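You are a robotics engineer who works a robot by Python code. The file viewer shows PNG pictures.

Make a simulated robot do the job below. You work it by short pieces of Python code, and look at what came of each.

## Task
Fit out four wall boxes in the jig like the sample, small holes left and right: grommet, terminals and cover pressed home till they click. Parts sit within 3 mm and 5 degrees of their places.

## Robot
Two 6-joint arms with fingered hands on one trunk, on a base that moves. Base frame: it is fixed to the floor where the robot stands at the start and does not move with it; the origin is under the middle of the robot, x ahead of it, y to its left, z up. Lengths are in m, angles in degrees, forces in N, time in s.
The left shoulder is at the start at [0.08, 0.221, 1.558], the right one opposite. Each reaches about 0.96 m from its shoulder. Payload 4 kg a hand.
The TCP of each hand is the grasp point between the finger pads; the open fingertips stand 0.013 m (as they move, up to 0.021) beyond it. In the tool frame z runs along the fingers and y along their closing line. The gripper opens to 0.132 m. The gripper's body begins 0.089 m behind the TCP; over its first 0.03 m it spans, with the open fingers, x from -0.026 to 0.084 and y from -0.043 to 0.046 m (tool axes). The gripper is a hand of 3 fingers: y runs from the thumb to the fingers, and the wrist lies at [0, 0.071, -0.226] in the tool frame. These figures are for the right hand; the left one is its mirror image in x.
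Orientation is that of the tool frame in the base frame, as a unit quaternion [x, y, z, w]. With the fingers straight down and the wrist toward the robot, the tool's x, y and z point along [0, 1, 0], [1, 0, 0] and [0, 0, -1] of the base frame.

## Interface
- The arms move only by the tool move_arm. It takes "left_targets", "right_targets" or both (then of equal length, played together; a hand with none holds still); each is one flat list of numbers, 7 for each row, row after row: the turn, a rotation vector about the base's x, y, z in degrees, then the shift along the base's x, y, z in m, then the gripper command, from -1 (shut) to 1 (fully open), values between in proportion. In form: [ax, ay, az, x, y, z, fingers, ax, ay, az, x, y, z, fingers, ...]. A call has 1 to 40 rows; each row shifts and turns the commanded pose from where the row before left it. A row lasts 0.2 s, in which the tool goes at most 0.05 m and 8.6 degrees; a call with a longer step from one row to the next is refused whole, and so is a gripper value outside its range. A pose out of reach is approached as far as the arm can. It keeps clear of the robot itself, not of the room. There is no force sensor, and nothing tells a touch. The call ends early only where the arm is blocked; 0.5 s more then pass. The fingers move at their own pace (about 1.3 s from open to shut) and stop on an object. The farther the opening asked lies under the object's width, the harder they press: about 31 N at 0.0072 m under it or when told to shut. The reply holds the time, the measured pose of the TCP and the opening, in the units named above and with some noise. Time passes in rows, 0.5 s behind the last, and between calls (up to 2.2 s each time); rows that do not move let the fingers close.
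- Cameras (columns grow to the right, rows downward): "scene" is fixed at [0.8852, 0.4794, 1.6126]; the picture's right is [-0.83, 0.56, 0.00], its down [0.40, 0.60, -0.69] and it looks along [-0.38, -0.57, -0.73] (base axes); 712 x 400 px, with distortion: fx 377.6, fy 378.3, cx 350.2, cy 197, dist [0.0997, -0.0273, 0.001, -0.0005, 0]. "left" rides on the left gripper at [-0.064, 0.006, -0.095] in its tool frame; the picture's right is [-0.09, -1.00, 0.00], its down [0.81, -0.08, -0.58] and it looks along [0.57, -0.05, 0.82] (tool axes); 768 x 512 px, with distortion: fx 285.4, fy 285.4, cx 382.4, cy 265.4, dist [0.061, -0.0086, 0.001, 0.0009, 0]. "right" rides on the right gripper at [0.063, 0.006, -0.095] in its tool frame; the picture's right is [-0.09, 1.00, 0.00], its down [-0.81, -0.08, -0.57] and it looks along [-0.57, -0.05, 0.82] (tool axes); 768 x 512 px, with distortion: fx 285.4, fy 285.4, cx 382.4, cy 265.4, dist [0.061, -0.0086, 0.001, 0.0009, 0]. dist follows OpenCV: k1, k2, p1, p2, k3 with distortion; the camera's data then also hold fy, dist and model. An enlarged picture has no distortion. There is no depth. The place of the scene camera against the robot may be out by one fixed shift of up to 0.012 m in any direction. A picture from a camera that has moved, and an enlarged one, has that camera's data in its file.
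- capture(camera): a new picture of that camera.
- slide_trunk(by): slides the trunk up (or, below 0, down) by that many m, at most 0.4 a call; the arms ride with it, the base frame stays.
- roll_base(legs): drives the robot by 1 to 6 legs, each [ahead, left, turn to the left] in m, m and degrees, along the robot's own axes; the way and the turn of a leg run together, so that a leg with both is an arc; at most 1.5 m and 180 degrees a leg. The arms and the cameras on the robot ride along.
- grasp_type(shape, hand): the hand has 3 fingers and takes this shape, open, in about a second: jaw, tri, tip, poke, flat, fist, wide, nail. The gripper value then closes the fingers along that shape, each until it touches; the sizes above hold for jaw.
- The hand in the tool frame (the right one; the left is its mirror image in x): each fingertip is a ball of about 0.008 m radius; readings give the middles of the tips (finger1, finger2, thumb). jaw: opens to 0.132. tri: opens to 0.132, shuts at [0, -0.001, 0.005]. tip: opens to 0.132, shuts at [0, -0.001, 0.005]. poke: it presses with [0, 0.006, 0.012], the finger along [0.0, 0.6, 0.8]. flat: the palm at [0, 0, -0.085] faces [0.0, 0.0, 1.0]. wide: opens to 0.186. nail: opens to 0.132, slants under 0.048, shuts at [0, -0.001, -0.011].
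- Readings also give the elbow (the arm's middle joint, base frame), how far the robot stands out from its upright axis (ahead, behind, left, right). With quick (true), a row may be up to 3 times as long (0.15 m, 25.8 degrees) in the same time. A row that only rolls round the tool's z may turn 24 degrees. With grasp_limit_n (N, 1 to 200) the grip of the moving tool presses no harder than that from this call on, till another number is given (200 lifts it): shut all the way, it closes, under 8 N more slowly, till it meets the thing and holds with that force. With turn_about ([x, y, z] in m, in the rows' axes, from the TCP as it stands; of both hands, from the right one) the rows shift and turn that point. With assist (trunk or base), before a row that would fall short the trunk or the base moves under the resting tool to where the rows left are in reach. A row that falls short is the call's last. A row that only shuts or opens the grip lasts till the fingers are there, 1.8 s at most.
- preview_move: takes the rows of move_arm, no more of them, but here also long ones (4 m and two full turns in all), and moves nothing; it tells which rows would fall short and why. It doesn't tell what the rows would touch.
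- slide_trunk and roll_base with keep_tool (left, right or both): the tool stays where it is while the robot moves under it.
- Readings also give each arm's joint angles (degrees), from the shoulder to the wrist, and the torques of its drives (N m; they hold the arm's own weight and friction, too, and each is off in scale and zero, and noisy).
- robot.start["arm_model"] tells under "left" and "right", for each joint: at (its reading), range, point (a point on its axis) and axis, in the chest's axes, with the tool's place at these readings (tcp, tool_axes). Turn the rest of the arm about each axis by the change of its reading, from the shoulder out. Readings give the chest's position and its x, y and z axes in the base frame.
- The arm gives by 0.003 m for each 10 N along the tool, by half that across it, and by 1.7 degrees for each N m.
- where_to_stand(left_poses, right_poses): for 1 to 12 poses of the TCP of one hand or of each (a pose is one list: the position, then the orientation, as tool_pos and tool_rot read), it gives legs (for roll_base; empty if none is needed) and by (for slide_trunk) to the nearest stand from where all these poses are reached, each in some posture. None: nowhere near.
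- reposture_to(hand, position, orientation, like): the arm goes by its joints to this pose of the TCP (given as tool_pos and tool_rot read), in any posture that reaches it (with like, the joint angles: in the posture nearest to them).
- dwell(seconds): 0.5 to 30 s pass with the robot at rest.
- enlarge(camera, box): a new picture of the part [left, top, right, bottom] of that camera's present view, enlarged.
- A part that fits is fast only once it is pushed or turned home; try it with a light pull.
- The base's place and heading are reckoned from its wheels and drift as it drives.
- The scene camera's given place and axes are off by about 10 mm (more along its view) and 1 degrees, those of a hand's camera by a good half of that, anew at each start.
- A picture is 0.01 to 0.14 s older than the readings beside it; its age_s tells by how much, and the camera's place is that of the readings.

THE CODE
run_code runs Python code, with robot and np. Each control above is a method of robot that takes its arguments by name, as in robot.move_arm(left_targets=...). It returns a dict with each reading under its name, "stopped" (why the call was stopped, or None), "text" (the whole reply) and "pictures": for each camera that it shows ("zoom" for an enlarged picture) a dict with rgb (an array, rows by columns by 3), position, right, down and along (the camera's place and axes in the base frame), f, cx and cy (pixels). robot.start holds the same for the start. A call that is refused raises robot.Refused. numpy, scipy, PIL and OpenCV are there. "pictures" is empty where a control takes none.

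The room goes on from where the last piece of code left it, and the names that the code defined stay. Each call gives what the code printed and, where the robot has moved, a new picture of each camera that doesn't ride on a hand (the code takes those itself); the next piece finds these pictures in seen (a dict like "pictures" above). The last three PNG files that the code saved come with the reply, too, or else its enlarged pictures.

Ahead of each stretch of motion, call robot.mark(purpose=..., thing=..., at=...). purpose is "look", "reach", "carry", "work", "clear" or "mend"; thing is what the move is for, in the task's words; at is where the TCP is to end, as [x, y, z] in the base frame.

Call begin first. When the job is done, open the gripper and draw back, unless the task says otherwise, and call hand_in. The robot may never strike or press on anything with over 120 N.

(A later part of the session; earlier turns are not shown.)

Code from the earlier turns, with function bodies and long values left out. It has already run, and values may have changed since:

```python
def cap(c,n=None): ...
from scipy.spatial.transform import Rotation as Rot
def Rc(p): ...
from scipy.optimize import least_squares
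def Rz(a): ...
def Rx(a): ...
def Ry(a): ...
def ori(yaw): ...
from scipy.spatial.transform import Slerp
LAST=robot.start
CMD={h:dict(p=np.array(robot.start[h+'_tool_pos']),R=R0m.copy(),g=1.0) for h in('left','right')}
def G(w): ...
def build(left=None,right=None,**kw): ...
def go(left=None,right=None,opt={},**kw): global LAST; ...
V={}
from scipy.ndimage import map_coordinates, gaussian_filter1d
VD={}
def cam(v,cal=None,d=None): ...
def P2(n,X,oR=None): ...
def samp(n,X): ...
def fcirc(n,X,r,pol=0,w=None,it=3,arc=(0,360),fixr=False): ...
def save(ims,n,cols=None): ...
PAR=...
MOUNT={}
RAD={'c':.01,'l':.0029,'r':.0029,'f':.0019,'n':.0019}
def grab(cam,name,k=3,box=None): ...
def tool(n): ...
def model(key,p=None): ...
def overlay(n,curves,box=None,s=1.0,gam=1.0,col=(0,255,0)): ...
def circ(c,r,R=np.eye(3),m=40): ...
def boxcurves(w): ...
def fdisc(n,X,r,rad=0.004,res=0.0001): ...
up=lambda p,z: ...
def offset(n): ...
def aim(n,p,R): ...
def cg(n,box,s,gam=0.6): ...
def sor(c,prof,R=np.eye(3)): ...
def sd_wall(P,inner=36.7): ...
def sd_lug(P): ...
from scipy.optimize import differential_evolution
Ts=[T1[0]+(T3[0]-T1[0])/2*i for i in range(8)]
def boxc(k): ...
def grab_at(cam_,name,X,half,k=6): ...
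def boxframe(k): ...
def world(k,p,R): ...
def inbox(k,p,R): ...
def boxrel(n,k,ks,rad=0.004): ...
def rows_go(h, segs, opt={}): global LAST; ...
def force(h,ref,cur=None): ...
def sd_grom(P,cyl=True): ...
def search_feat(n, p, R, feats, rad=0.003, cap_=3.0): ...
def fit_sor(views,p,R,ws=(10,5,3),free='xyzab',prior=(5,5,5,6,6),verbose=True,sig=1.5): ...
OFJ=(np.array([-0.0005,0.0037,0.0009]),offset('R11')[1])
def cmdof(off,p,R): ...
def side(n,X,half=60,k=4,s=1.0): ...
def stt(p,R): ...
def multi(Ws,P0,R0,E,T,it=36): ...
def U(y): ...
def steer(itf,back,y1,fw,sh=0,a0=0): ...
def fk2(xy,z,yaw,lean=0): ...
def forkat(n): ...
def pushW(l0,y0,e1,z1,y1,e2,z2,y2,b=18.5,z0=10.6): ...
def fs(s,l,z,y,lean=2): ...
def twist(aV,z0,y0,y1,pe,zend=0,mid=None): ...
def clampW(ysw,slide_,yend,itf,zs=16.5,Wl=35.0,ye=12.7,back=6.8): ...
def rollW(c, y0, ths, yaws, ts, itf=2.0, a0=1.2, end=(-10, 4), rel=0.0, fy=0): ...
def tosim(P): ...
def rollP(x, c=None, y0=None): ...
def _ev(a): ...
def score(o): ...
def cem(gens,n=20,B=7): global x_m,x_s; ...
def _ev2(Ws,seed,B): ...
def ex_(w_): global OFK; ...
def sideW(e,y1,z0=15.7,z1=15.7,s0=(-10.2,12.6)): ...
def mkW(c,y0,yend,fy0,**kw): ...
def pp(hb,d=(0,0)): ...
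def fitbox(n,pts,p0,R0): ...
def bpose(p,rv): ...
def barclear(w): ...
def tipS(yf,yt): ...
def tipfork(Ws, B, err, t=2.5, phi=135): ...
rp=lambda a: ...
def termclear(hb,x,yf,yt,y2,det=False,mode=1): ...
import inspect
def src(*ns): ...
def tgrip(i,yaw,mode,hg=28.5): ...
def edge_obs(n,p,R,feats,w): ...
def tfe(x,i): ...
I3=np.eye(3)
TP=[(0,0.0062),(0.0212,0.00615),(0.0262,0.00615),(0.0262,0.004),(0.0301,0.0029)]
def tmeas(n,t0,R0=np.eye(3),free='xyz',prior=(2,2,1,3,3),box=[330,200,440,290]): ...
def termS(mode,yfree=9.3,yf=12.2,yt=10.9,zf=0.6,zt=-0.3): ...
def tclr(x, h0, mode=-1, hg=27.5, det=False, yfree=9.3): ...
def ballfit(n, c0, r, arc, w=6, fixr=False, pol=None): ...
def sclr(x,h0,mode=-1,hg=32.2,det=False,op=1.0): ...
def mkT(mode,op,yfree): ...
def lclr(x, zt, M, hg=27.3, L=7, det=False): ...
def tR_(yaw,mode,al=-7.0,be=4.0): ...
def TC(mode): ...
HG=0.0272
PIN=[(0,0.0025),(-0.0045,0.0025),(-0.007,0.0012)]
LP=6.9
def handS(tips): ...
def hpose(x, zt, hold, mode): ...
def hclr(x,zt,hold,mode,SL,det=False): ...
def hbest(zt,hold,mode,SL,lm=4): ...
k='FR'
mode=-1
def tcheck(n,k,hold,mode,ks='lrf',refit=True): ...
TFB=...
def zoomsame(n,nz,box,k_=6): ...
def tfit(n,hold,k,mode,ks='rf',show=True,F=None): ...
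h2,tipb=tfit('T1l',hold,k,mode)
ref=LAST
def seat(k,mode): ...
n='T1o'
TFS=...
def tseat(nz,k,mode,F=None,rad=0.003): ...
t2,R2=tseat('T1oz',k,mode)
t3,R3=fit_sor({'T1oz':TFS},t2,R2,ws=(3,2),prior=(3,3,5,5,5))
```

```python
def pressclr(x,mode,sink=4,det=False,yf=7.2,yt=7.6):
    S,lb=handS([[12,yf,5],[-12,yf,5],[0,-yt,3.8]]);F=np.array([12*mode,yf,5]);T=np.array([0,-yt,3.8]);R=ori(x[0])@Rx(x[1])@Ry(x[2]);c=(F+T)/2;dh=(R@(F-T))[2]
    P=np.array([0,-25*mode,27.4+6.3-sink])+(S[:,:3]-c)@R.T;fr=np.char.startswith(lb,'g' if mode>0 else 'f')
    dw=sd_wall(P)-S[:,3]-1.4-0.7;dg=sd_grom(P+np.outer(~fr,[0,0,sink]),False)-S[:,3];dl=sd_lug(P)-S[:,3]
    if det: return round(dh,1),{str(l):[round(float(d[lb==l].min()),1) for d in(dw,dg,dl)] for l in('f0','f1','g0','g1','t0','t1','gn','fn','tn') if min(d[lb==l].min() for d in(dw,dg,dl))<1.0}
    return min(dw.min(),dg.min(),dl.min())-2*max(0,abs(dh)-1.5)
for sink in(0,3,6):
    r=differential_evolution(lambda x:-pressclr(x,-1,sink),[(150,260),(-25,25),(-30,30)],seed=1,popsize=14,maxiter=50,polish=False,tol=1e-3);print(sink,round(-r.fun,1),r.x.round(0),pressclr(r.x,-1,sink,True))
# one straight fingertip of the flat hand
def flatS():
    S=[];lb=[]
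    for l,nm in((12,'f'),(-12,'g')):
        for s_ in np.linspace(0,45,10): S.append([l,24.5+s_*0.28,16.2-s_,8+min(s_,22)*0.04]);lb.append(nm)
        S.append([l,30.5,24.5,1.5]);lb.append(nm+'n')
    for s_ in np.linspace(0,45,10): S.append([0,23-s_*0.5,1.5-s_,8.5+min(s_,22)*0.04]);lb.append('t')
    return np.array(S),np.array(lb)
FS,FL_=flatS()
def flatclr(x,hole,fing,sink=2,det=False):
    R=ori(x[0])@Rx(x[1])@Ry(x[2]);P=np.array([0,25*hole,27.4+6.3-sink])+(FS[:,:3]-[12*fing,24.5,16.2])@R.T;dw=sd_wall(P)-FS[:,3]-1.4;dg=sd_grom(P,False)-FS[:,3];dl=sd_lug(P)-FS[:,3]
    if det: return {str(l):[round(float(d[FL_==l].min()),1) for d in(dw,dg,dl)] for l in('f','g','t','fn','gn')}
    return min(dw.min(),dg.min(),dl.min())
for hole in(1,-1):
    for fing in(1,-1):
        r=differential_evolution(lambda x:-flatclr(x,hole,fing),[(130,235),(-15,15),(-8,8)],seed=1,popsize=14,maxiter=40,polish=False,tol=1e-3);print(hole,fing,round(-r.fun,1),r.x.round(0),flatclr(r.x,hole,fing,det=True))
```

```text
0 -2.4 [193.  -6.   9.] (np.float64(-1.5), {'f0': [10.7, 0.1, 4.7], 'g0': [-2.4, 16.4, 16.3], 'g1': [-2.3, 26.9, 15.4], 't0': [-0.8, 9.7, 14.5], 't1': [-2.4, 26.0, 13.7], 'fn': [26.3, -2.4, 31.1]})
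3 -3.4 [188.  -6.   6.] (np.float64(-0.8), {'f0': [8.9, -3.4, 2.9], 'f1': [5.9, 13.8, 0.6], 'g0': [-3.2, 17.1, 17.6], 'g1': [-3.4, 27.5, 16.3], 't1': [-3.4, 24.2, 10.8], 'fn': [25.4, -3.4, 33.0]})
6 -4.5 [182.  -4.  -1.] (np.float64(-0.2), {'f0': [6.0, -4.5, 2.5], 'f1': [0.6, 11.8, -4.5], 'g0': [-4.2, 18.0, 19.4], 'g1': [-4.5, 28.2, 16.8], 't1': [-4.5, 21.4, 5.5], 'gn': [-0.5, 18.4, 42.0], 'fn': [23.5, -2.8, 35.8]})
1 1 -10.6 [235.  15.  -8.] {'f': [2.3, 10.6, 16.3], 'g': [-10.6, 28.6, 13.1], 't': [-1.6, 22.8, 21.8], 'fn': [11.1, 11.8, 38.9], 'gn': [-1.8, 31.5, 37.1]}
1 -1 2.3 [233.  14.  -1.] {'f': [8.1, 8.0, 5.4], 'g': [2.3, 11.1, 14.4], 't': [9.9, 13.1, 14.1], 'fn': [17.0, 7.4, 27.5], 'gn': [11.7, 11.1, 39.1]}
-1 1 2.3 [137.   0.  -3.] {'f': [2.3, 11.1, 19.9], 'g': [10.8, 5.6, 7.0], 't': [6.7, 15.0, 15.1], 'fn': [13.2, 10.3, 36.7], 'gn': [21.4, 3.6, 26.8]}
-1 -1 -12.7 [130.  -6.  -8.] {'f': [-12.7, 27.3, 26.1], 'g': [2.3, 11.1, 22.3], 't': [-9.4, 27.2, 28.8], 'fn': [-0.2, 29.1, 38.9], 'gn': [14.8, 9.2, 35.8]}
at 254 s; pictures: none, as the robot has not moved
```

```python
print([ballfit('T1oz',c0,r,arc,fixr=True)[:3] for c0,r,arc in zip([[12,16,4.3],[-12.2,17,4.5],[0,-17,3.4]],(8,8,8.5),((120,230),(130,250),(-70,40)))])
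def clrat(n,k,tips):
    S,lb=handS(tips);p_,R_=inbox(k,*tool(n));P=p_+S[:,:3]@R_.T;D={'w':sd_wall(P)-S[:,3]-1.4,'g':sd_grom(P,False)-S[:,3],'l':sd_lug(P)-S[:,3]}
    print(n,p_.round(1),{q+':'+l:(round(float(d[lb==l].min()),1),P[lb==l][d[lb==l].argmin()].round(0).astype(int).tolist()) for q,d in D.items() for l in('f0','f1','g0','g1','t0','t1','fn','gn') if d[lb==l].min()<1.5})
clrat('T1k',k,[[12,11,4.2],[-12,11.5,4.5],[0,-11.8,3.3]]);clrat('T1l',k,[[12,11,4.2],[-12,11.9,4.5],[0,-11.6,3.3]]);clrat('T1n',k,[[12,13.2,4.2],[-12,11.7,4.6],[0,-12.5,3.3]]);clrat('T1o',k,[[12,16.2,4.2],[-12,17,4.6],[0,-17.1,3.3]])
cap('scene');grab_at('scene','S20',boxc(k)+[0,0,0.04],22,6);im=side('L20',boxc(k)+[0,0,0.055],30,6,1.5)
save([cg('S20',[0,0,9999,9999],2,.7)],'a.png');save(im,'b.png')
```

```text
[(array([11.8, 15.3,  4.3]), np.float64(7.69), 0.59), (array([-11.4,  16.6,   5.1]), np.float64(7.99), 0.51), (array([  0.1, -16.4,   3.6]), np.float64(8.79), 0.43)]
T1k [ 3.  18.  43.4] {'w:t1': (0.8, [28, 27, 57]), 'g:fn': (0.9, [-4, -1, 31])}
T1l [ 2.1 18.2 43.4] {'w:g0': (1.3, [-13, 26, 40]), 'w:g1': (1.4, [-27, 22, 55]), 'w:t1': (1.4, [27, 26, 57]), 'g:fn': (0.8, [-5, 0, 31])}
T1n [ 1.5 18.2 44. ] {'w:g0': (1.2, [-13, 26, 40]), 'w:g1': (1.3, [-27, 23, 55]), 'l:f1': (1.5, [-22, -1, 57])}
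T1o [ 1.5 19.  46.3] {'w:g0': (0.5, [-28, 23, 53]), 'w:g1': (0.2, [-32, 22, 59]), 'w:t0': (0.9, [25, 26, 52]), 'w:t1': (0.9, [28, 27, 57])}
at 254 s; pictures: a.png, b.png
```

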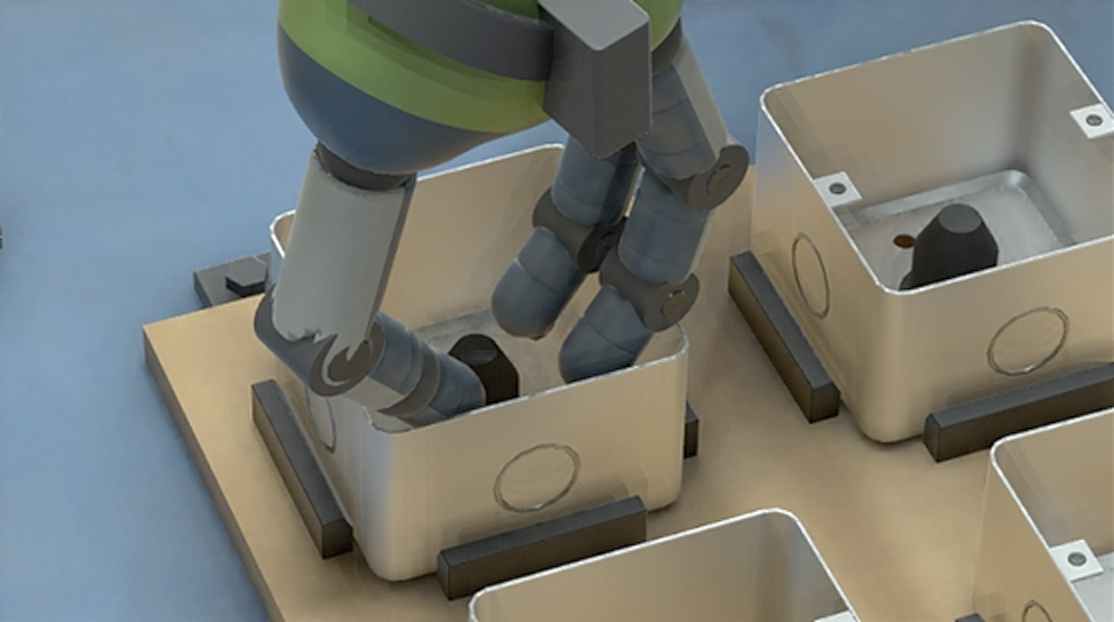

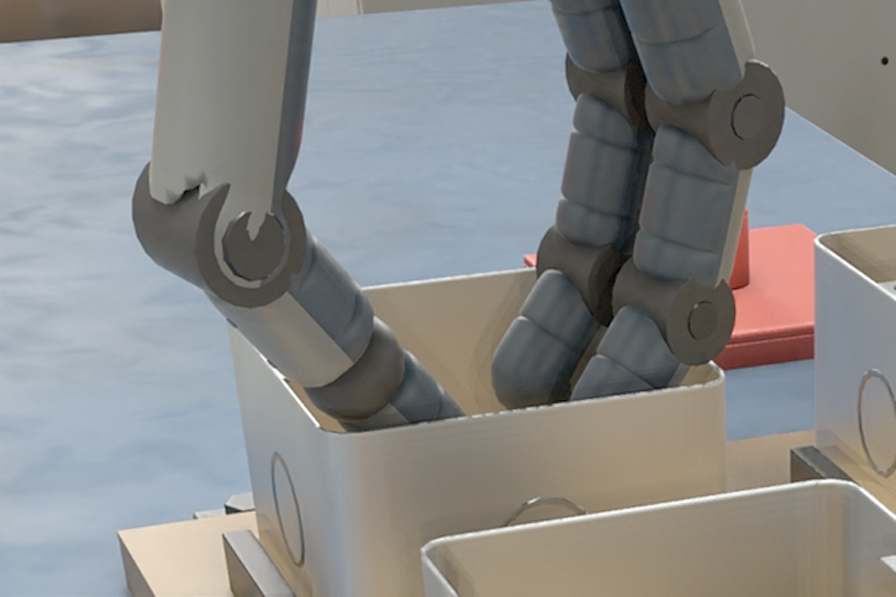

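```python
def tR_(yaw,mode,al=-6.5,be=4.0): return ori(yaw)@Rx(al)@Ry(-be*mode)
def TC(mode): return np.array([6.2*mode,0.3,4.4])/1000
TROW=(np.array(Ts[7])-Ts[0])/7;TROW[2]=0;TROW*=0.038/np.linalg.norm(TROW)
def tfoot(i): return np.array([0.5174,-0.2637,0.8621])+i*TROW
OFT=(np.array([-0.0001,0.0034,0.0010]),offset('T1g')[1])
def slerp(A,B,s): return Slerp([0,1],Rot.from_matrix([A,B]))(s).as_matrix()
def zbox(mode): return [345,215,425,285] if mode<0 else [345,185,425,260]
def goto_term(i,mode,yaw):
    Rg=tR_(yaw,mode);p,R=cmdof(OFT,tfoot(i)+[0,0,HG]-Rg@TC(mode),Rg);c=CMD['right']
    robot.mark(purpose='reach',thing='terminal',at=p.tolist())
    W=[(up(c['p'],0.935),None,None,0.02),(up(c['p']+0.2*(p-c['p']),0.955),slerp(c['R'],R,0.2),G(0.017)),(up(p+0.12*(c['p']-p),0.945),R,None),(p+[0,0,0.02],None,None,0.025),(p+[0,0,0.001],None,None,0.012)]
    a,end,n_=build(None,W);r=robot.preview_move(**a)
    if not r['text'].startswith('every row'): print(r['text']);return None
    go(None,W,opt={'grasp_limit_n':200});n='P%d'%i
    t,Rt,tp,tR=tmeas(n,tfoot(i),box=[330,170,440,290]);e=tR.T@(t+[0,0,HG]-tp)*1000;print('head in tool',e.round(1),'want',TC(mode)*1000,'offset',(offset(n)[0]*1000).round(1),'foot',((t-tfoot(i))*1000).round(1))
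    save(overlay(n,sor(t,TP,Rt),box=np.array([0,0,999,999]),s=1.3,gam=.7),'a.png');return n,t,e
res=goto_term(1,1,140)
```

```text
right t 257.1 pos [ 0.5124 -0.2963  0.8952] err mm [-0.3  3.7  1.1] rot err [-0.    0.16 -0.02] open 0.0166 q [8.6, 1.9, 0.0, 85.2, -16.9, -57.4, -141.6] chest z 1.5571
fit [ 0.5091 -0.301   0.8614] tilt [0. 0.] [('P1', [(0, 0.1, 0.3), (1, -0.1, 0.1), (2, 0.1, 0.3), (3, 0.0, 0.2)])]
head in tool [ 6.9 -0.1  6.2] want [6.2 0.3 4.4] offset [1.1 3.5 1.1] foot [ 0.9 -0.4 -0.7]
at 257 s; pictures: scene, a.png
```

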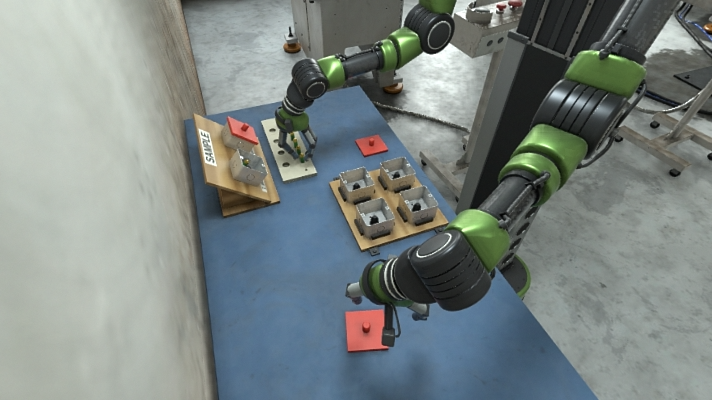

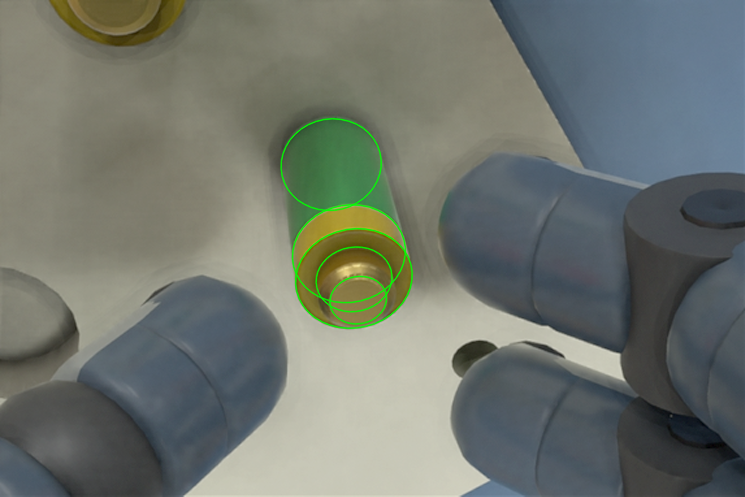

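```python
def close_term(res,mode):
    n,t,e=res;tp,tR=tool(n);d=tR@(e/1000-TC(mode));c=CMD['right']
    rows_go('right',[(c['p']+d,None,None,1),(None,None,None,1),(None,None,G(0.005),1),(None,None,None,1)],opt={'grasp_limit_n':2.5})
    n+='b';t,Rt,tp,tR=tmeas(n,t,free='xyzab',prior=(1,1,.6,3,3),box=[330,170,440,290]);print('head in tool',(tR.T@(t+Rt@[0,0,HG]-tp)*1000).round(1))
    save(overlay(n,sor(t,TP,Rt),box=np.array([0,0,999,999]),s=1.3,gam=.7),'a.png');return (tR.T@(t-tp),tR.T@Rt)
hold=close_term(res,1)
```

```text
right t 258.6 pos [ 0.511  -0.2969  0.8942] err mm [-1.4  3.6  2. ] rot err [-0.    0.16 -0.02] open 0.0071 q [8.6, 1.9, 0.0, 85.0, -16.9, -57.0, -141.5] chest z 1.5571
   tips [[0.0112, 0.0119, 0.0045], [-0.0116, 0.0106, 0.0042], [0.0, -0.0114, 0.004]] tq [0.57, 9.88, 0.14, 7.82, -0.18, 0.28, 0.07]
fit [ 0.5086 -0.3016  0.8619] tilt [-1.6 -0.3] [('P1b', [(0, 0.0, 0.2), (1, -0.3, 0.3), (2, -0.4, 0.7), (3, 0.0, 0.3)])]
head in tool [6.3 0.7 4.6]
at 259 s; pictures: scene, a.png
```

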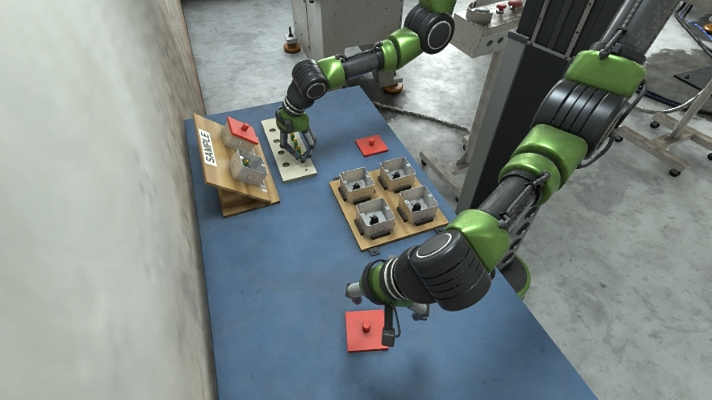

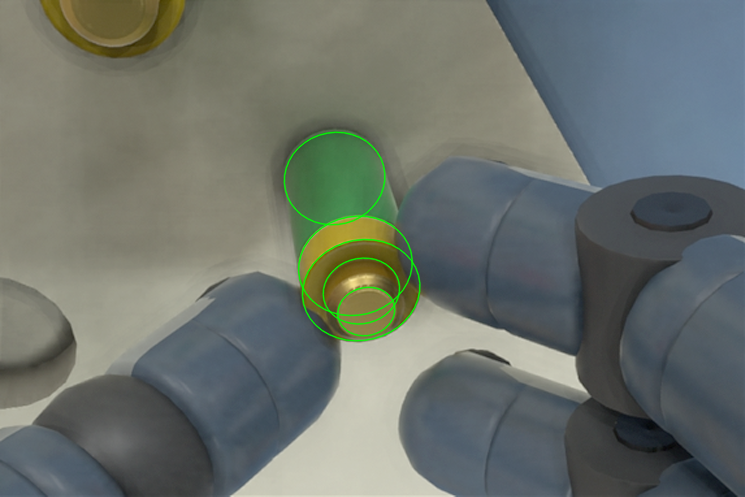

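```python
im=side('P1L',tfoot(1)+[0,0,0.024],9,6,4.0)
o_=np.ascontiguousarray(cg('T1iL',[60,90,260,260],4*V['P1L']['f']/V['T1iL']['f'],.6)[::-1,::-1])
save([im],'a.png');print(V['T1iL']['rgb'].shape,V['P1L']['f'],V['T1iL']['f'])
tp,tR=tool('P1b');t=tp+tR@hold[0]
bs=[ballfit('P1b',c0,r,arc,fixr=True) for c0,r,arc in zip([[12,11.9,4.3],[-12.2,10.6,4.5],[0,-11.4,3.5]],(8,8,8.5),((130,250),(130,250),(-100,40)))]
for b in bs: print(b[:3],'height',round((tp+tR@b[0]/1000-t)[2]*1000,1))
```

```text
(320, 480, 3) 1712.3999999999999 2854.0
(array([12.3, 11.9,  4.4]), np.float64(7.39), 0.48) height 28.2
(array([-11.6,  10.9,   4.9]), np.float64(8.0), 0.26) height 29.2
(array([  0.3, -11.1,   3.7]), np.float64(8.79), 0.6) height 27.1
at 259 s; pictures: a.png
```

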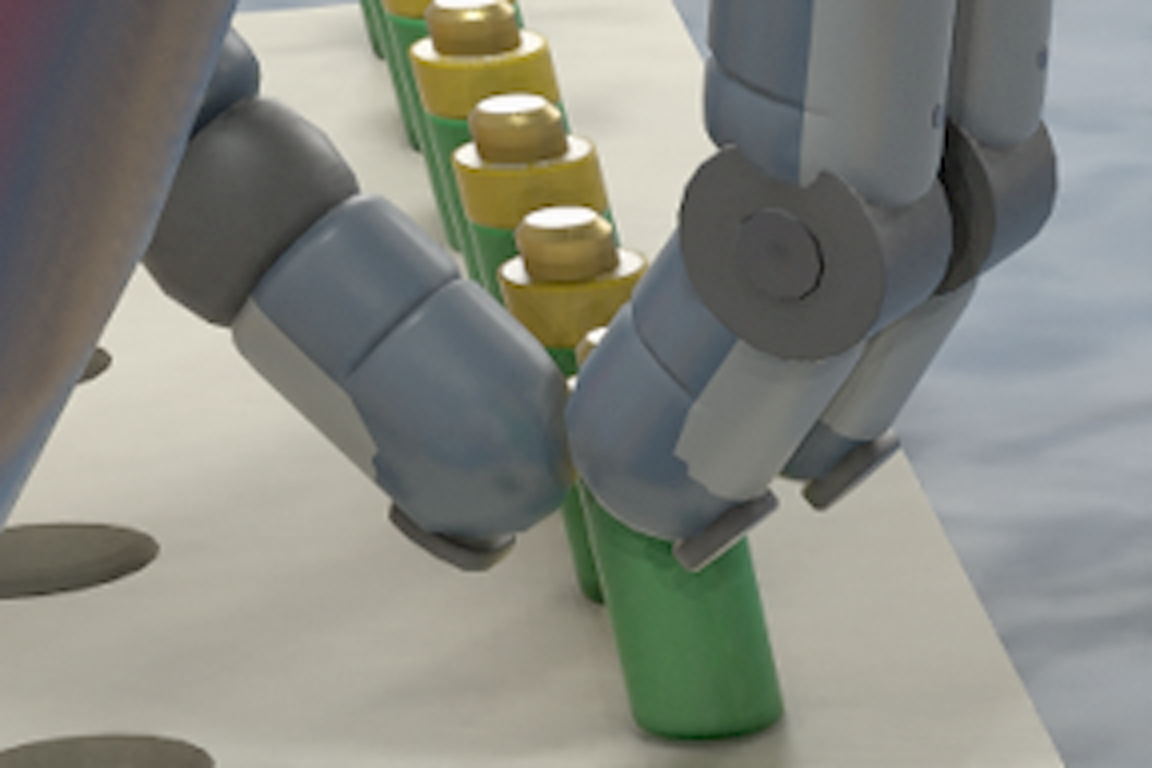

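```python
def SLof(mode): return handS([[12,11.9 if mode>0 else 11,4.3],[-12,11 if mode>0 else 11.8,4.7],[0,-11.6,3.5]])
def lift_term(n,hold):
    c=CMD['right'];rows_go('right',[(c['p']+[0,0,0.004],None,None,1),(c['p']+[0,0,0.014],None,None,2)])
    cap('right');grab('right',n,3,[330,170,440,290]);tp,tR=tool(n);t_,R_=tp+tR@hold[0],tR@hold[1]
    t2,R2=fit_sor({n:TFB},t_,R_,ws=(4,3,2),prior=(1,1,.5,3,3));d=tR.T@(t2+R2[:,2]*HG-t_-R_[:,2]*HG)*1000;print('head moved',d.round(1))
    save(overlay(n,sor(t2,TP,R2),box=np.array([0,0,999,999]),s=1.3,gam=.7),'b.png')
    return np.abs(d).max()<0.9 and LAST['right_opening']>0.0062,(tR.T@(t2-tp),tR.T@R2)
def carry_term(k,mode,hold,zt):
    xb,v=hbest(5,hold,mode,SLof(mode),2.5);print(xb.round(1),round(v,1))
    p,R=cmdof(OFJ,*world(k,*hpose(xb,zt,hold,mode)));c=CMD['right'];D=np.linalg.norm(p-c['p'])
    W=[(up(c['p']+0.01/D*(p-c['p']),0.935),None,None,0.025),(up(c['p']+0.4*(p-c['p']),0.968),slerp(c['R'],R,0.45),None),(up(p+0.012/D*(c['p']-p),0.966),R,None),(p+[0,0,0.015],None,None,0.02),(p,None,None,0.012)]
    robot.mark(purpose='carry',thing='terminal',at=p.tolist());a,end,n_=build(None,W);r=robot.preview_move(**a)
    if not r['text'].startswith('every row'): print(r['text']);return None
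    go(None,W);return xb
k='FR';mode=1;robot.mark(purpose='carry',thing='terminal',at=(seat(k,mode)+[0,0,0.042]).tolist())
okk,hold2=lift_term('P1c',hold)
if okk:
    hold=hold2;xb=carry_term(k,mode,hold,30);n='P1d';cap('right');grab('right',n,3,[200,90,600,400]);tp,tR=tool(n)
    save(overlay(n,sor(tp+tR@hold[0],TP,tR@hold[1])+boxcurves(boxframe(k)),box=np.array([100,0,1500,1100]),s=1.0,gam=.6),'a.png')
```

```text
right t 259.7 pos [ 0.5129 -0.2957  0.908 ] err mm [0.5 4.8 1.8] rot err [-0.    0.16 -0.02] open 0.0066 q [8.6, 1.6, 0.0, 87.5, -16.6, -59.1, -142.2] chest z 1.5571
   tips [[0.0112, 0.0119, 0.0045], [-0.0116, 0.0106, 0.0042], [0.0, -0.0114, 0.004]] tq [-0.07, 10.13, 0.23, 7.97, -0.17, 0.18, 0.09]
fit [ 0.5089 -0.3011  0.8764] tilt [-1.1  0.6] [('P1c', [(0, -0.2, 0.1), (1, 0.1, 0.1), (2, -0.6, 0.3), (3, -0.3, 0.4)])]
head moved [ 0.2  0.1 -0.4]
[166.5   2.5  -2. ] 1.1
right t 262.3 pos [ 0.4455 -0.123   0.9301] err mm [-0.9  5.3  1.5] rot err [ 0.13  0.04 -0.23] open 0.0066 q [-19.7, -6.9, 0.0, 100.1, -25.6, -69.1, -127.5] chest z 1.5571
at 262 s; pictures: scene, b.png, a.png
```

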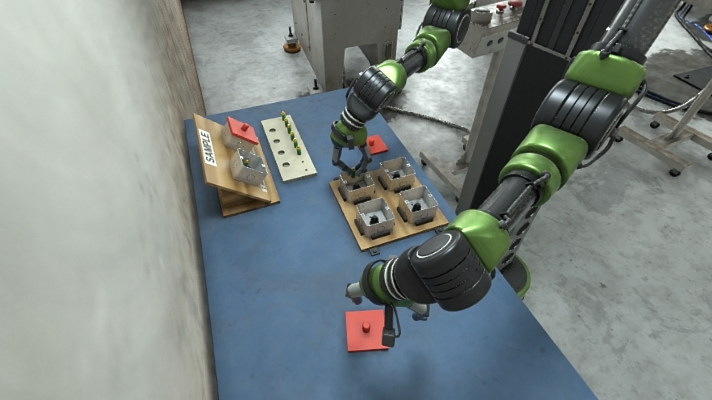

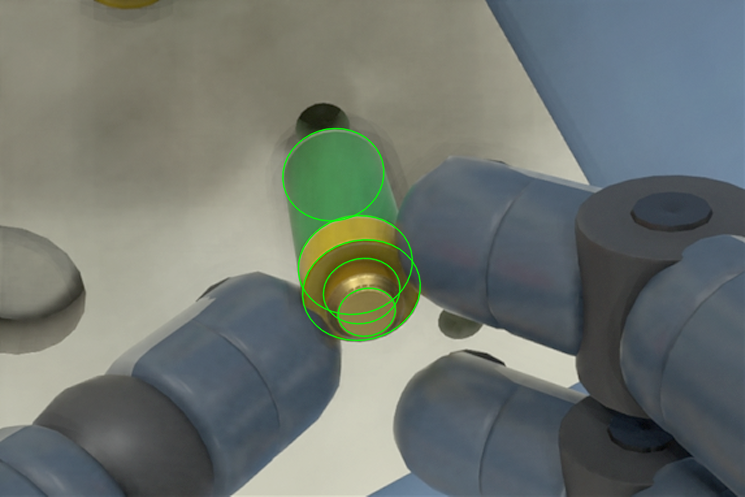

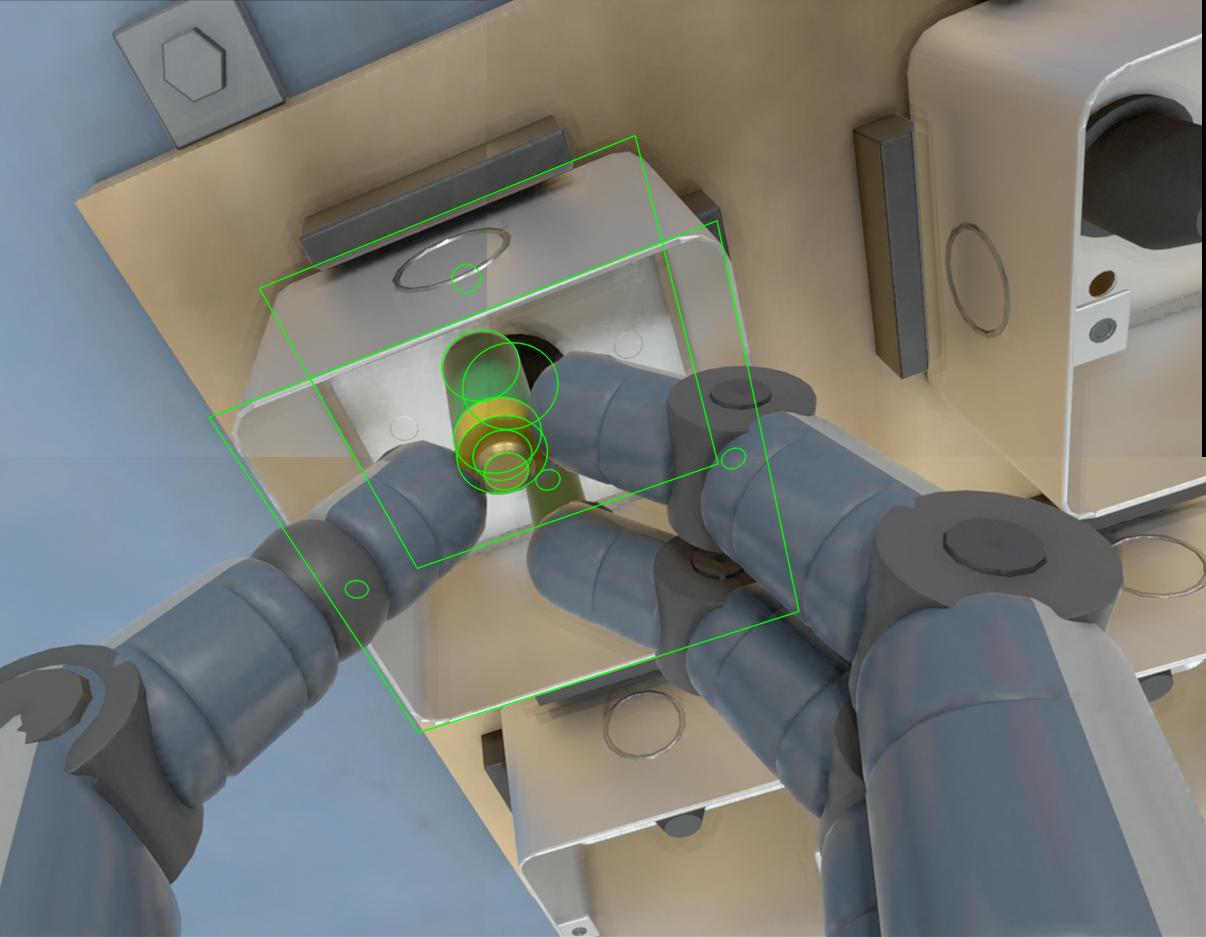

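```python
def occluded(n,X,tips=None,marg=2.5):
    tips=np.array(V[n].get('tips',LAST['right_fingertips']))*1000 if tips is None else tips
    S,lb=handS(tips);S=S.copy();S[np.char.endswith(lb,'2'),3]+=4;tp,tR=tool(n);C=tp*1000+S[:,:3]@tR.T;o=cam(n)[0]*1000;d=np.atleast_2d(X)*1000-o;L=np.linalg.norm(d,axis=1);d/=L[:,None]
    s=np.clip((C-o)@d.T,0,L);dist=np.linalg.norm((C-o)[:,None]-s[...,None]*d[None],axis=-1);return (dist<S[:,3:]+marg).any(0)
def inview(n,X,m=12):
    u=P2(n,X);H_,W_=V[n]['rgb'].shape[:2];return (u[...,0]>m)&(u[...,1]>m)&(u[...,0]<W_-m)&(u[...,1]<H_-m)
def ridge(n,C,N,T,w,sgn=1,half=0.002,wid=0.4):
    t=np.arange(-w-0.0012,w+0.0012,0.00005);X=C[:,None,None]+N[:,None,None]*t[None,:,None,None]+T[:,None,None]*np.linspace(-half,half,9)[None,None,:,None]
    I=np.sqrt(samp(n,X).mean(-1).mean(-1)+4);j=int(round(wid*2/0.05));Is=gaussian_filter1d(I,3,axis=1)
    r=np.minimum(sgn*(Is[:,j:-j]-Is[:,:-2*j]),sgn*(Is[:,j:-j]-Is[:,2*j:]));t=t[j:-j];i=r.argmax(1);return t[i],r.max(1)
def rimobs(n,k,w=0.002,tips=None):
    c,Rb=boxframe(k);C=[];N=[];T=[];sd=[]
    for j,a in enumerate((0,90,180,270)):
        for s_ in np.arange(-28,28.1,4):
            if j%2==0 and abs(s_)<8: continue
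            Q_=Rb@Rz(a);C.append(c+Q_@[0.0371,s_/1000,PAR['H']]);N.append(Q_[:,0]);T.append(Q_[:,1]);sd.append(j)
    C,N,T,sd=map(np.array,(C,N,T,sd));ok_=inview(n,C,25)&~occluded(n,C,tips,3.5);C,N,T,sd=C[ok_],N[ok_],T[ok_],sd[ok_]
    d,s=ridge(n,C,N,T,w);g_=s>0.12;return C[g_],N[g_],T[g_],sd[g_],d[g_],s[g_]
def ringfit(n,X,r,rad=0.002):
    g=np.arange(-rad,rad+1e-9,0.0001);a=np.linspace(0,2*np.pi,48,endpoint=False);N=np.c_[np.cos(a),np.sin(a),0*a]
    G_=X+np.stack(np.meshgrid(g,g,[0.],indexing='ij'),-1).reshape(-1,3);I=[np.log(samp(n,G_[:,None]+N[None]*(r+e)).mean(-1)+5) for e in(-0.0004,0,0.0004)]
    s=np.clip(np.minimum(I[0],I[2])-I[1],-0.02,0.06).mean(1);return G_[s.argmax()],s.max()
for n,tp_ in(('T1j',[[12,11,4],[-12,11.5,4.5],[0,-11.8,3.4]]),('T1k',[[12,11,4],[-12,11.5,4.5],[0,-11.8,3.4]]),('T1o',[[12,15.5,4],[-12,16.6,4.5],[0,-16.5,3.4]]),('P1d',None)):
    C,N,T,sd,d,s=rimobs(n,k,tips=tp_);print(n,[(j,int((sd==j).sum()),round(float(np.median(d[sd==j]))*1000,2),round(float(np.std(d[sd==j]))*1000,2),round(float(np.median(s[sd==j])),2)) for j in np.unique(sd)])
    for sx in(1,-1):
        X=world(k,np.array([25*sx,0,0]),I3)[0]
        if not occluded(n,X,tp_)[0]:
            b=max((ringfit(n,X,r_,0.003)+(r_,) for r_ in(0.0025,0.0027,0.0029,0.0031)),key=lambda z:z[1]);print('   ring',inbox(k,b[0],I3)[0].round(2),round(b[1],3),b[2])
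```

```text
T1j [(np.int64(0), 12, 0.03, 0.08, 1.65), (np.int64(1), 2, -0.07, 0.03, 0.62), (np.int64(2), 6, -0.1, 0.11, 0.45), (np.int64(3), 11, 0.1, 0.04, 4.29)]
   ring [25.02 -0.1   0.  ] 0.06 0.0029
   ring [-24.39   1.29   0.  ] -0.0 0.0031
T1k [(np.int64(0), 10, 0.05, 0.06, 2.09), (np.int64(1), 9, -0.75, 0.25, 2.7), (np.int64(2), 6, -0.4, 0.11, 0.55), (np.int64(3), 12, -0.15, 0.07, 3.35)]
   ring [24.95 -0.22  0.  ] 0.057 0.0029
   ring [-25.44   1.33   0.  ] 0.004 0.0025
T1o [(np.int64(0), 10, 0.05, 0.07, 2.38), (np.int64(1), 9, -0.6, 0.2, 2.89), (np.int64(2), 5, -0.2, 0.1, 0.52), (np.int64(3), 11, 0.05, 0.04, 3.95)]
   ring [24.9  -0.02  0.  ] 0.06 0.0029
   ring [-25.19   1.6    0.  ] 0.001 0.0025
P1d [(np.int64(0), 4, -0.97, 0.19, 1.42), (np.int64(1), 8, -0.05, 0.13, 3.31), (np.int64(2), 3, 0.7, 0.02, 1.07), (np.int64(3), 15, 0.05, 0.06, 2.25)]
   ring [24.2   0.31  0.  ] 0.038 0.0029
at 262 s; pictures: none, as the robot has not moved
```

```python
def rimrel(n,k,tips=None,holes='',verbose=True):
    for w in(0.0025,0.001):
        C,N,T,sd,d,s=rimobs(n,k,w,tips);u=P2(n,C+N*d[:,None]);tt=P2(n,C+T*0.001)-P2(n,C);nn=np.c_[tt[:,1],-tt[:,0]];nn/=np.linalg.norm(nn,axis=1)[:,None]
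        o=inbox(k,cam(n)[0],I3)[0];far=(sd==(1 if o[1]<0 else 3));wt=np.where(far,0.35,1)/np.sqrt(np.bincount(sd,minlength=4)[sd]);pts=[]
        for sx in(1,-1):
            X=world(k,np.array([25*sx,0,0]),I3)[0]
            if not occluded(n,X,tips,4)[0] and inview(n,X):
                b,sc=ringfit(n,X,0.0029,w)
                if sc>0.02: pts.append((X,P2(n,b)))
        for h_ in holes:
            X=model('bxj'+k+'.'+h_)
            if occluded(n,X,tips,RAD[h_]*1000+1.5)[0] or not inview(n,X): continue
            b=fdisc(n,X,RAD[h_],w+0.0005);b,rr,e=fcirc(n,b,RAD[h_],1,w=0.0008)
            if e<0.12 and abs(rr-RAD[h_])<0.0003: pts.append((X,P2(n,b)))
        def f(x):
            oR=cam(V[n],None,x/1000);r=((P2(n,C,oR)-u)*nn).sum(1);r=np.sign(r)*np.sqrt(np.log1p(r*r/2)*2)
            return np.concatenate([r*wt/0.6]+[(P2(n,X,oR)-uv)/0.5 for X,uv in pts]+[x[:2]/np.radians(0.25)/1000,x[2:3]/np.radians(0.8)/1000,x[3:]/3])
        so=least_squares(f,VD.get(n,np.zeros(6))*1000);VD[n]=so.x/1000
    if verbose:
        r=((P2(n,C)-u)*nn).sum(1);print(n,'rim',[(int(j),int((sd==j).sum()),round(float(np.median(r[sd==j])),1)) for j in np.unique(sd)],'pts',[(P2(n,X)-uv).round(1).tolist() for X,uv in pts],'cost',round(2*so.cost,1),'offset',(offset(n)[0]*1000).round(1),'rot',np.degrees(Rc(V[n])@so.x[:3]/1000).round(2))
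def holdfit(n,hold,k,mode,F,pri=(1,1,.4,5,5),search=True):
    nz=n+'z';zoomsame(n,nz,zbox(mode));tp,tR=tool(n);t_,R_=tp+tR@hold[0],tR@hold[1]
    if search:
        bot=search_feat(nz,t_,R_,F[:1],0.002,8)[0];ft=search_feat(nz,t_,R_,F[1:],0.002,8)[0];z=ft-bot;z/=np.linalg.norm(z);t_,R_=bot,Rot.from_rotvec(np.cross([0,0,1],z)).as_matrix()
    t2,R2=fit_sor({nz:F},t_,R_,ws=(4,3,2),prior=pri);tipb=inbox(k,t2-R2[:,2]*LP/1000,R2)[0]
    print('pin tip',tipb.round(2),'lean',np.degrees(inbox(k,t2,R2)[1][:2,2]).round(1),'head',(tR.T@(t2+R2@[0,0,HG]-tp)*1000).round(1),'foot',(tR.T@(t2-tp)*1000).round(1),'was',(hold[0]*1000).round(1))
    return (tR.T@(t2-tp),tR.T@R2),tipb,overlay(nz,sor(t2,TP[:3],R2)+boxcurves(boxframe(k))[1:3],box=np.array([0,0,9999,9999]),s=1.2,gam=.5)
TFP=[('arc',0,0.00615,-70,70,[-.6,.6,-.4]),('arc',0.0212,0.00615,-60,40,[-.8,.3,.3]),('arc',0.02625,0.00615,150,230,[0,0,1]),('arc',0.02625,0.00615,-55,40,[.5,.5,.7])]
n='P1d';rimrel(n,k);h2,tipb,im=holdfit(n,hold,k,mode,TFP)
cap('scene');grab_at('scene','S21',seat(k,mode)+[0,0,0.03],16,6)
save([im,cg('S21',[0,0,9999,9999],2.6,.7)],'a.png')
```

```text
P1d rim [(0, 5, -0.0), (1, 8, 0.2), (2, 3, 0.1), (3, 15, 0.0)] pts [] cost 2.3 offset [0.8 4.  0.7] rot [-0.    0.07 -0.11]
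fit [ 0.4437 -0.1303  0.8981] tilt [-1.1  1.6] [('P1dz', [(0, -0.1, 0.5), (1, -0.1, 0.3), (2, -0.4, 0.5), (3, -0.1, 0.5)])]
pin tip [  0.83 -23.82  30.06] lean [-1.5  1.3] head [6.6 0.7 3.8] foot [ 8.  -2.6 30.8] was [ 8.2 -2.9 31.1]
at 262 s; pictures: none, as the robot has not moved
```

```python
save([im],'a.png');tp,tR=tool('P1d');save(overlay('S21',sor(tp+tR@h2[0],TP[:3]+PIN,tR@h2[1])+boxcurves(boxframe(k)),box=np.array([0,0,9999,9999]),s=3,gam=.7),'b.png')
save(overlay('P1d',boxcurves(boxframe(k))+[circ(world(k,np.array([25*s_,0,0]),I3)[0],0.0029) for s_ in(1,-1)],box=np.array([250,100,950,750]),s=1.6,gam=.8),'c.png')
```

```text
at 262 s; pictures: a.png, b.png, c.png
```

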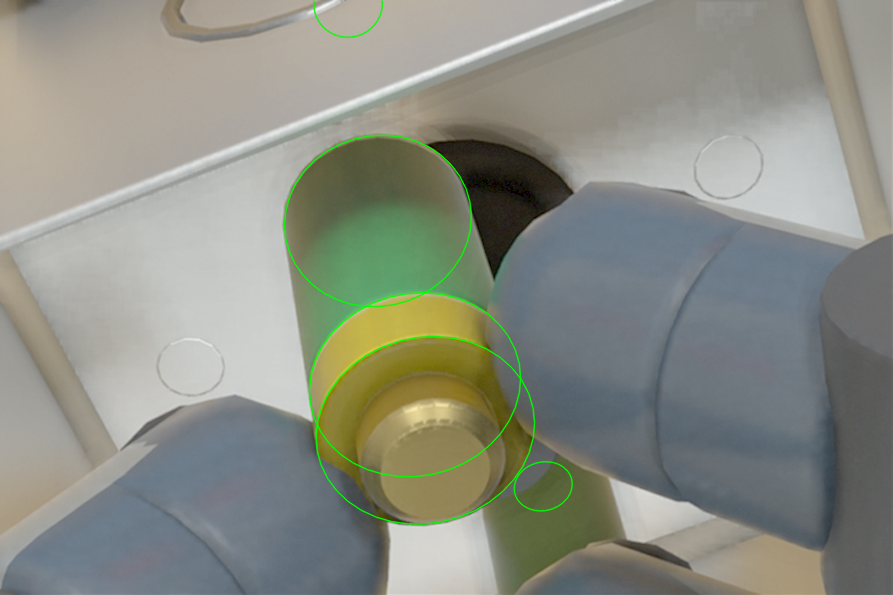

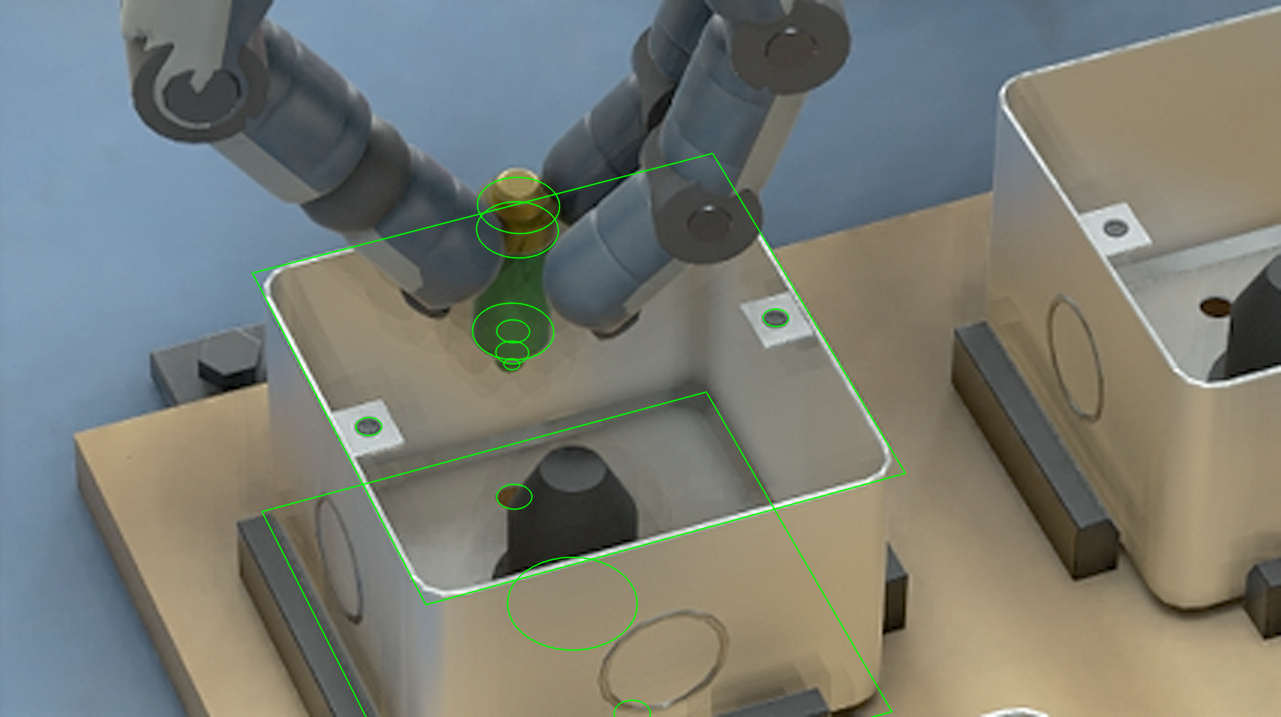

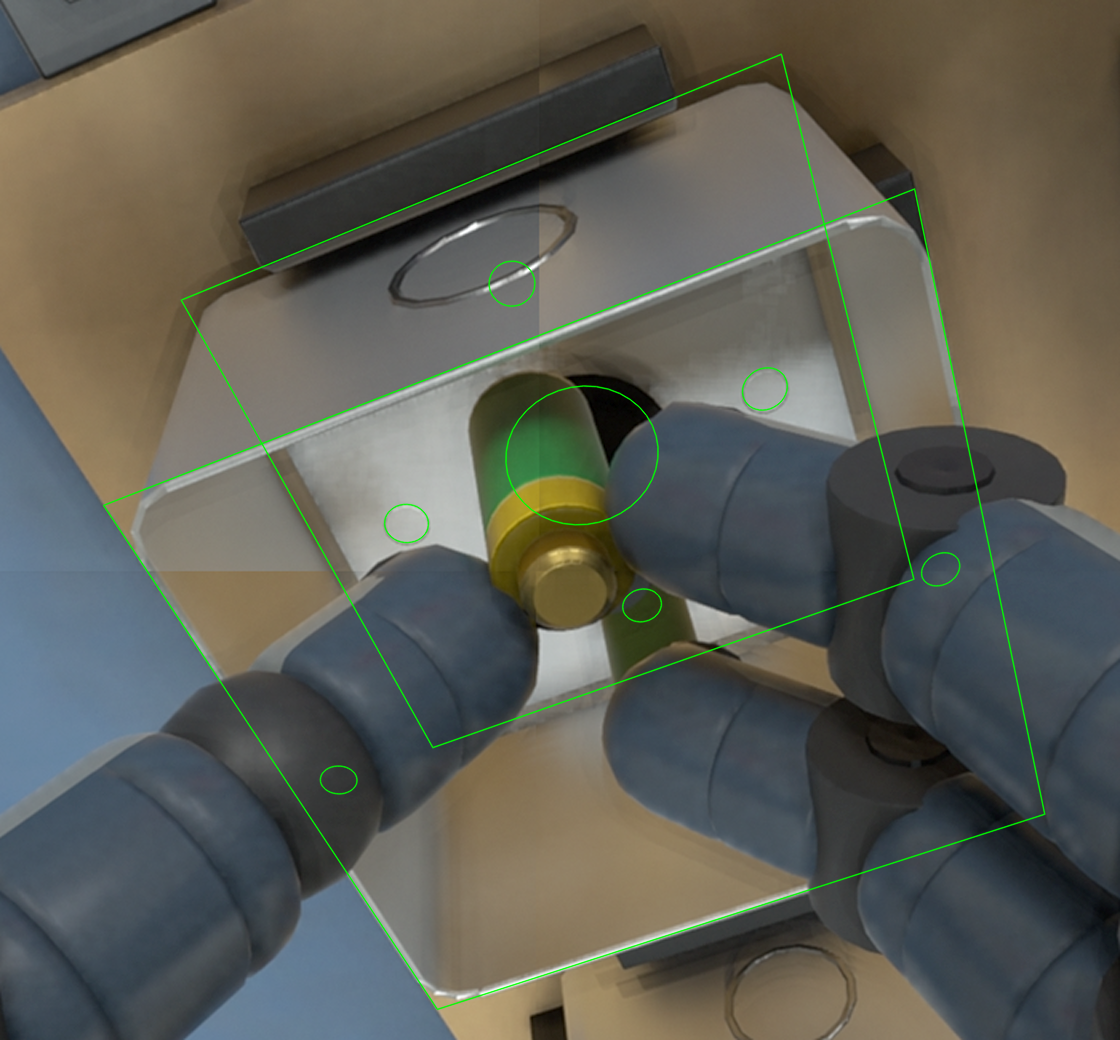

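```python
s_=inspect.getsource(rimrel).replace('occluded(n,X,tips,4)','occluded(n,X,tips,1.5)');exec(s_)
def setdepth(h,z):
    o=MOUNT['right'][0];hd=h[0]+h[1][:,2]*HG;s=(z/1000-o[2])/(hd[2]-o[2]);mid=h[0]+h[1][:,2]*0.013;return (h[0]+(mid-o)*(s-1)*0.9,h[1])
rimrel('P1d',k);hold=setdepth(h2,4.3)
def lower_term(n,k,mode,hold,zt=4.8):
    xb,v=hbest(zt,hold,mode,SLof(mode),2.0);print(xb.round(1),round(v,1),hclr(xb,zt,hold,mode,SLof(mode),True))
    p,R=aim(n,*world(k,*hpose(xb,zt,hold,mode)));robot.mark(purpose='carry',thing='terminal',at=p.tolist());c=CMD['right']
    rows_go('right',[(p+[0,0,0.003],R,None,int(np.ceil((c['p'][2]-p[2]-0.003)/0.009))),(p,None,None,1)]);return xb
xb=lower_term('P1d',k,mode,hold)
TFT=[('arc',0.02625,0.00615,150,230,[0,0,1]),('arc',0.02625,0.00615,-55,40,[.5,.5,.7])]
def lookplus(n,k,hold):
    cap('right');grab('right',n,3,[200,90,600,400]);rimrel(n,k);nz=n+'z';zoomsame(n,nz,zbox(1));tp,tR=tool(n);t_,R_=tp+tR@hold[0],tR@hold[1]
    print('pin tip, hold unchanged',inbox(k,t_-R_[:,2]*LP/1000,R_)[0].round(2),'lean',np.degrees(inbox(k,t_,R_)[1][:2,2]).round(1))
    cap('scene');grab_at('scene',n+'S',seat(k,1)+[0,0,0.03],16,6)
    save([overlay(nz,sor(t_,TP[:3],R_),box=np.array([100,0,600,500]),s=1.4,gam=.5),overlay(n+'S',sor(t_,TP[:2]+PIN,R_)+boxcurves(boxframe(k))[2:5],box=np.array([90,50,300,220]),s=5,gam=.6)],'a.png')
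lookplus('P1e',k,hold)
```

```text
P1d rim [(0, 5, -0.3), (1, 8, -0.4), (2, 3, 0.1), (3, 15, 0.4)] pts [[0.1, -0.0], [-0.1, -0.2]] cost 4.0 offset [0.8 3.9 0.8] rot [-0.22  0.12 -0.02]
[166.   2.  -2.] 0.8 {'f0': [0.8, 18.9, 11.5], 'f1': [0.9, 31.3, 10.7], 'gn': [26.0, 0.8, 26.1]}
right t 263.5 pos [ 0.4446 -0.125   0.9069] err mm [-0.3  3.9  3.3] rot err [ 0.17 -0.02  0.1 ] open 0.007 q [-20.1, -7.0, 0.0, 96.1, -27.2, -65.3, -125.0] chest z 1.5572
   tips [[0.0118, 0.0112, 0.0046], [-0.0116, 0.0106, 0.0042], [-0.0003, -0.0116, 0.0035]] tq [0.36, 6.89, 0.15, 6.78, -0.18, 0.12, 0.11]
P1e rim [(0, 6, -0.0), (1, 11, 0.0), (3, 15, -0.1)] pts [] cost 0.9 offset [1.2 4.4 1.7] rot [-0.13 -0.25  0.4 ]
pin tip, hold unchanged [  0.61 -24.29   5.63] lean [-2.5  1.7]
at 263 s; pictures: scene
```

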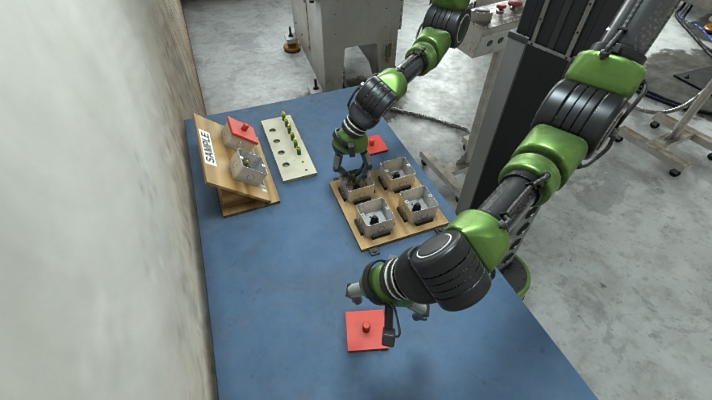

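```python
def showplus(n,k,hold):
    tp,tR=tool(n);t_,R_=tp+tR@hold[0],tR@hold[1];u=P2(n+'S',seat(k,1)+[0,0,0.02]).astype(int);bx=np.array([max(0,u[0]-100),max(0,u[1]-70),u[0]+100,u[1]+60])
    save([overlay(n+'z',sor(t_,TP[:3],R_),box=np.array([100,0,600,500]),s=1.3,gam=.5),overlay(n,boxcurves(boxframe(k)),box=np.array([150,0,1050,850]),s=0.8,gam=.7)],'a.png')
    save([overlay(n+'S',sor(t_,TP[:2]+PIN,R_)+boxcurves(boxframe(k))[2:5],box=bx,s=4.5,gam=.55),cg(n+'S',bx,4.5,.55)],'b.png')
showplus('P1e',k,hold)
```

```text
at 263 s; pictures: a.png, b.png
```

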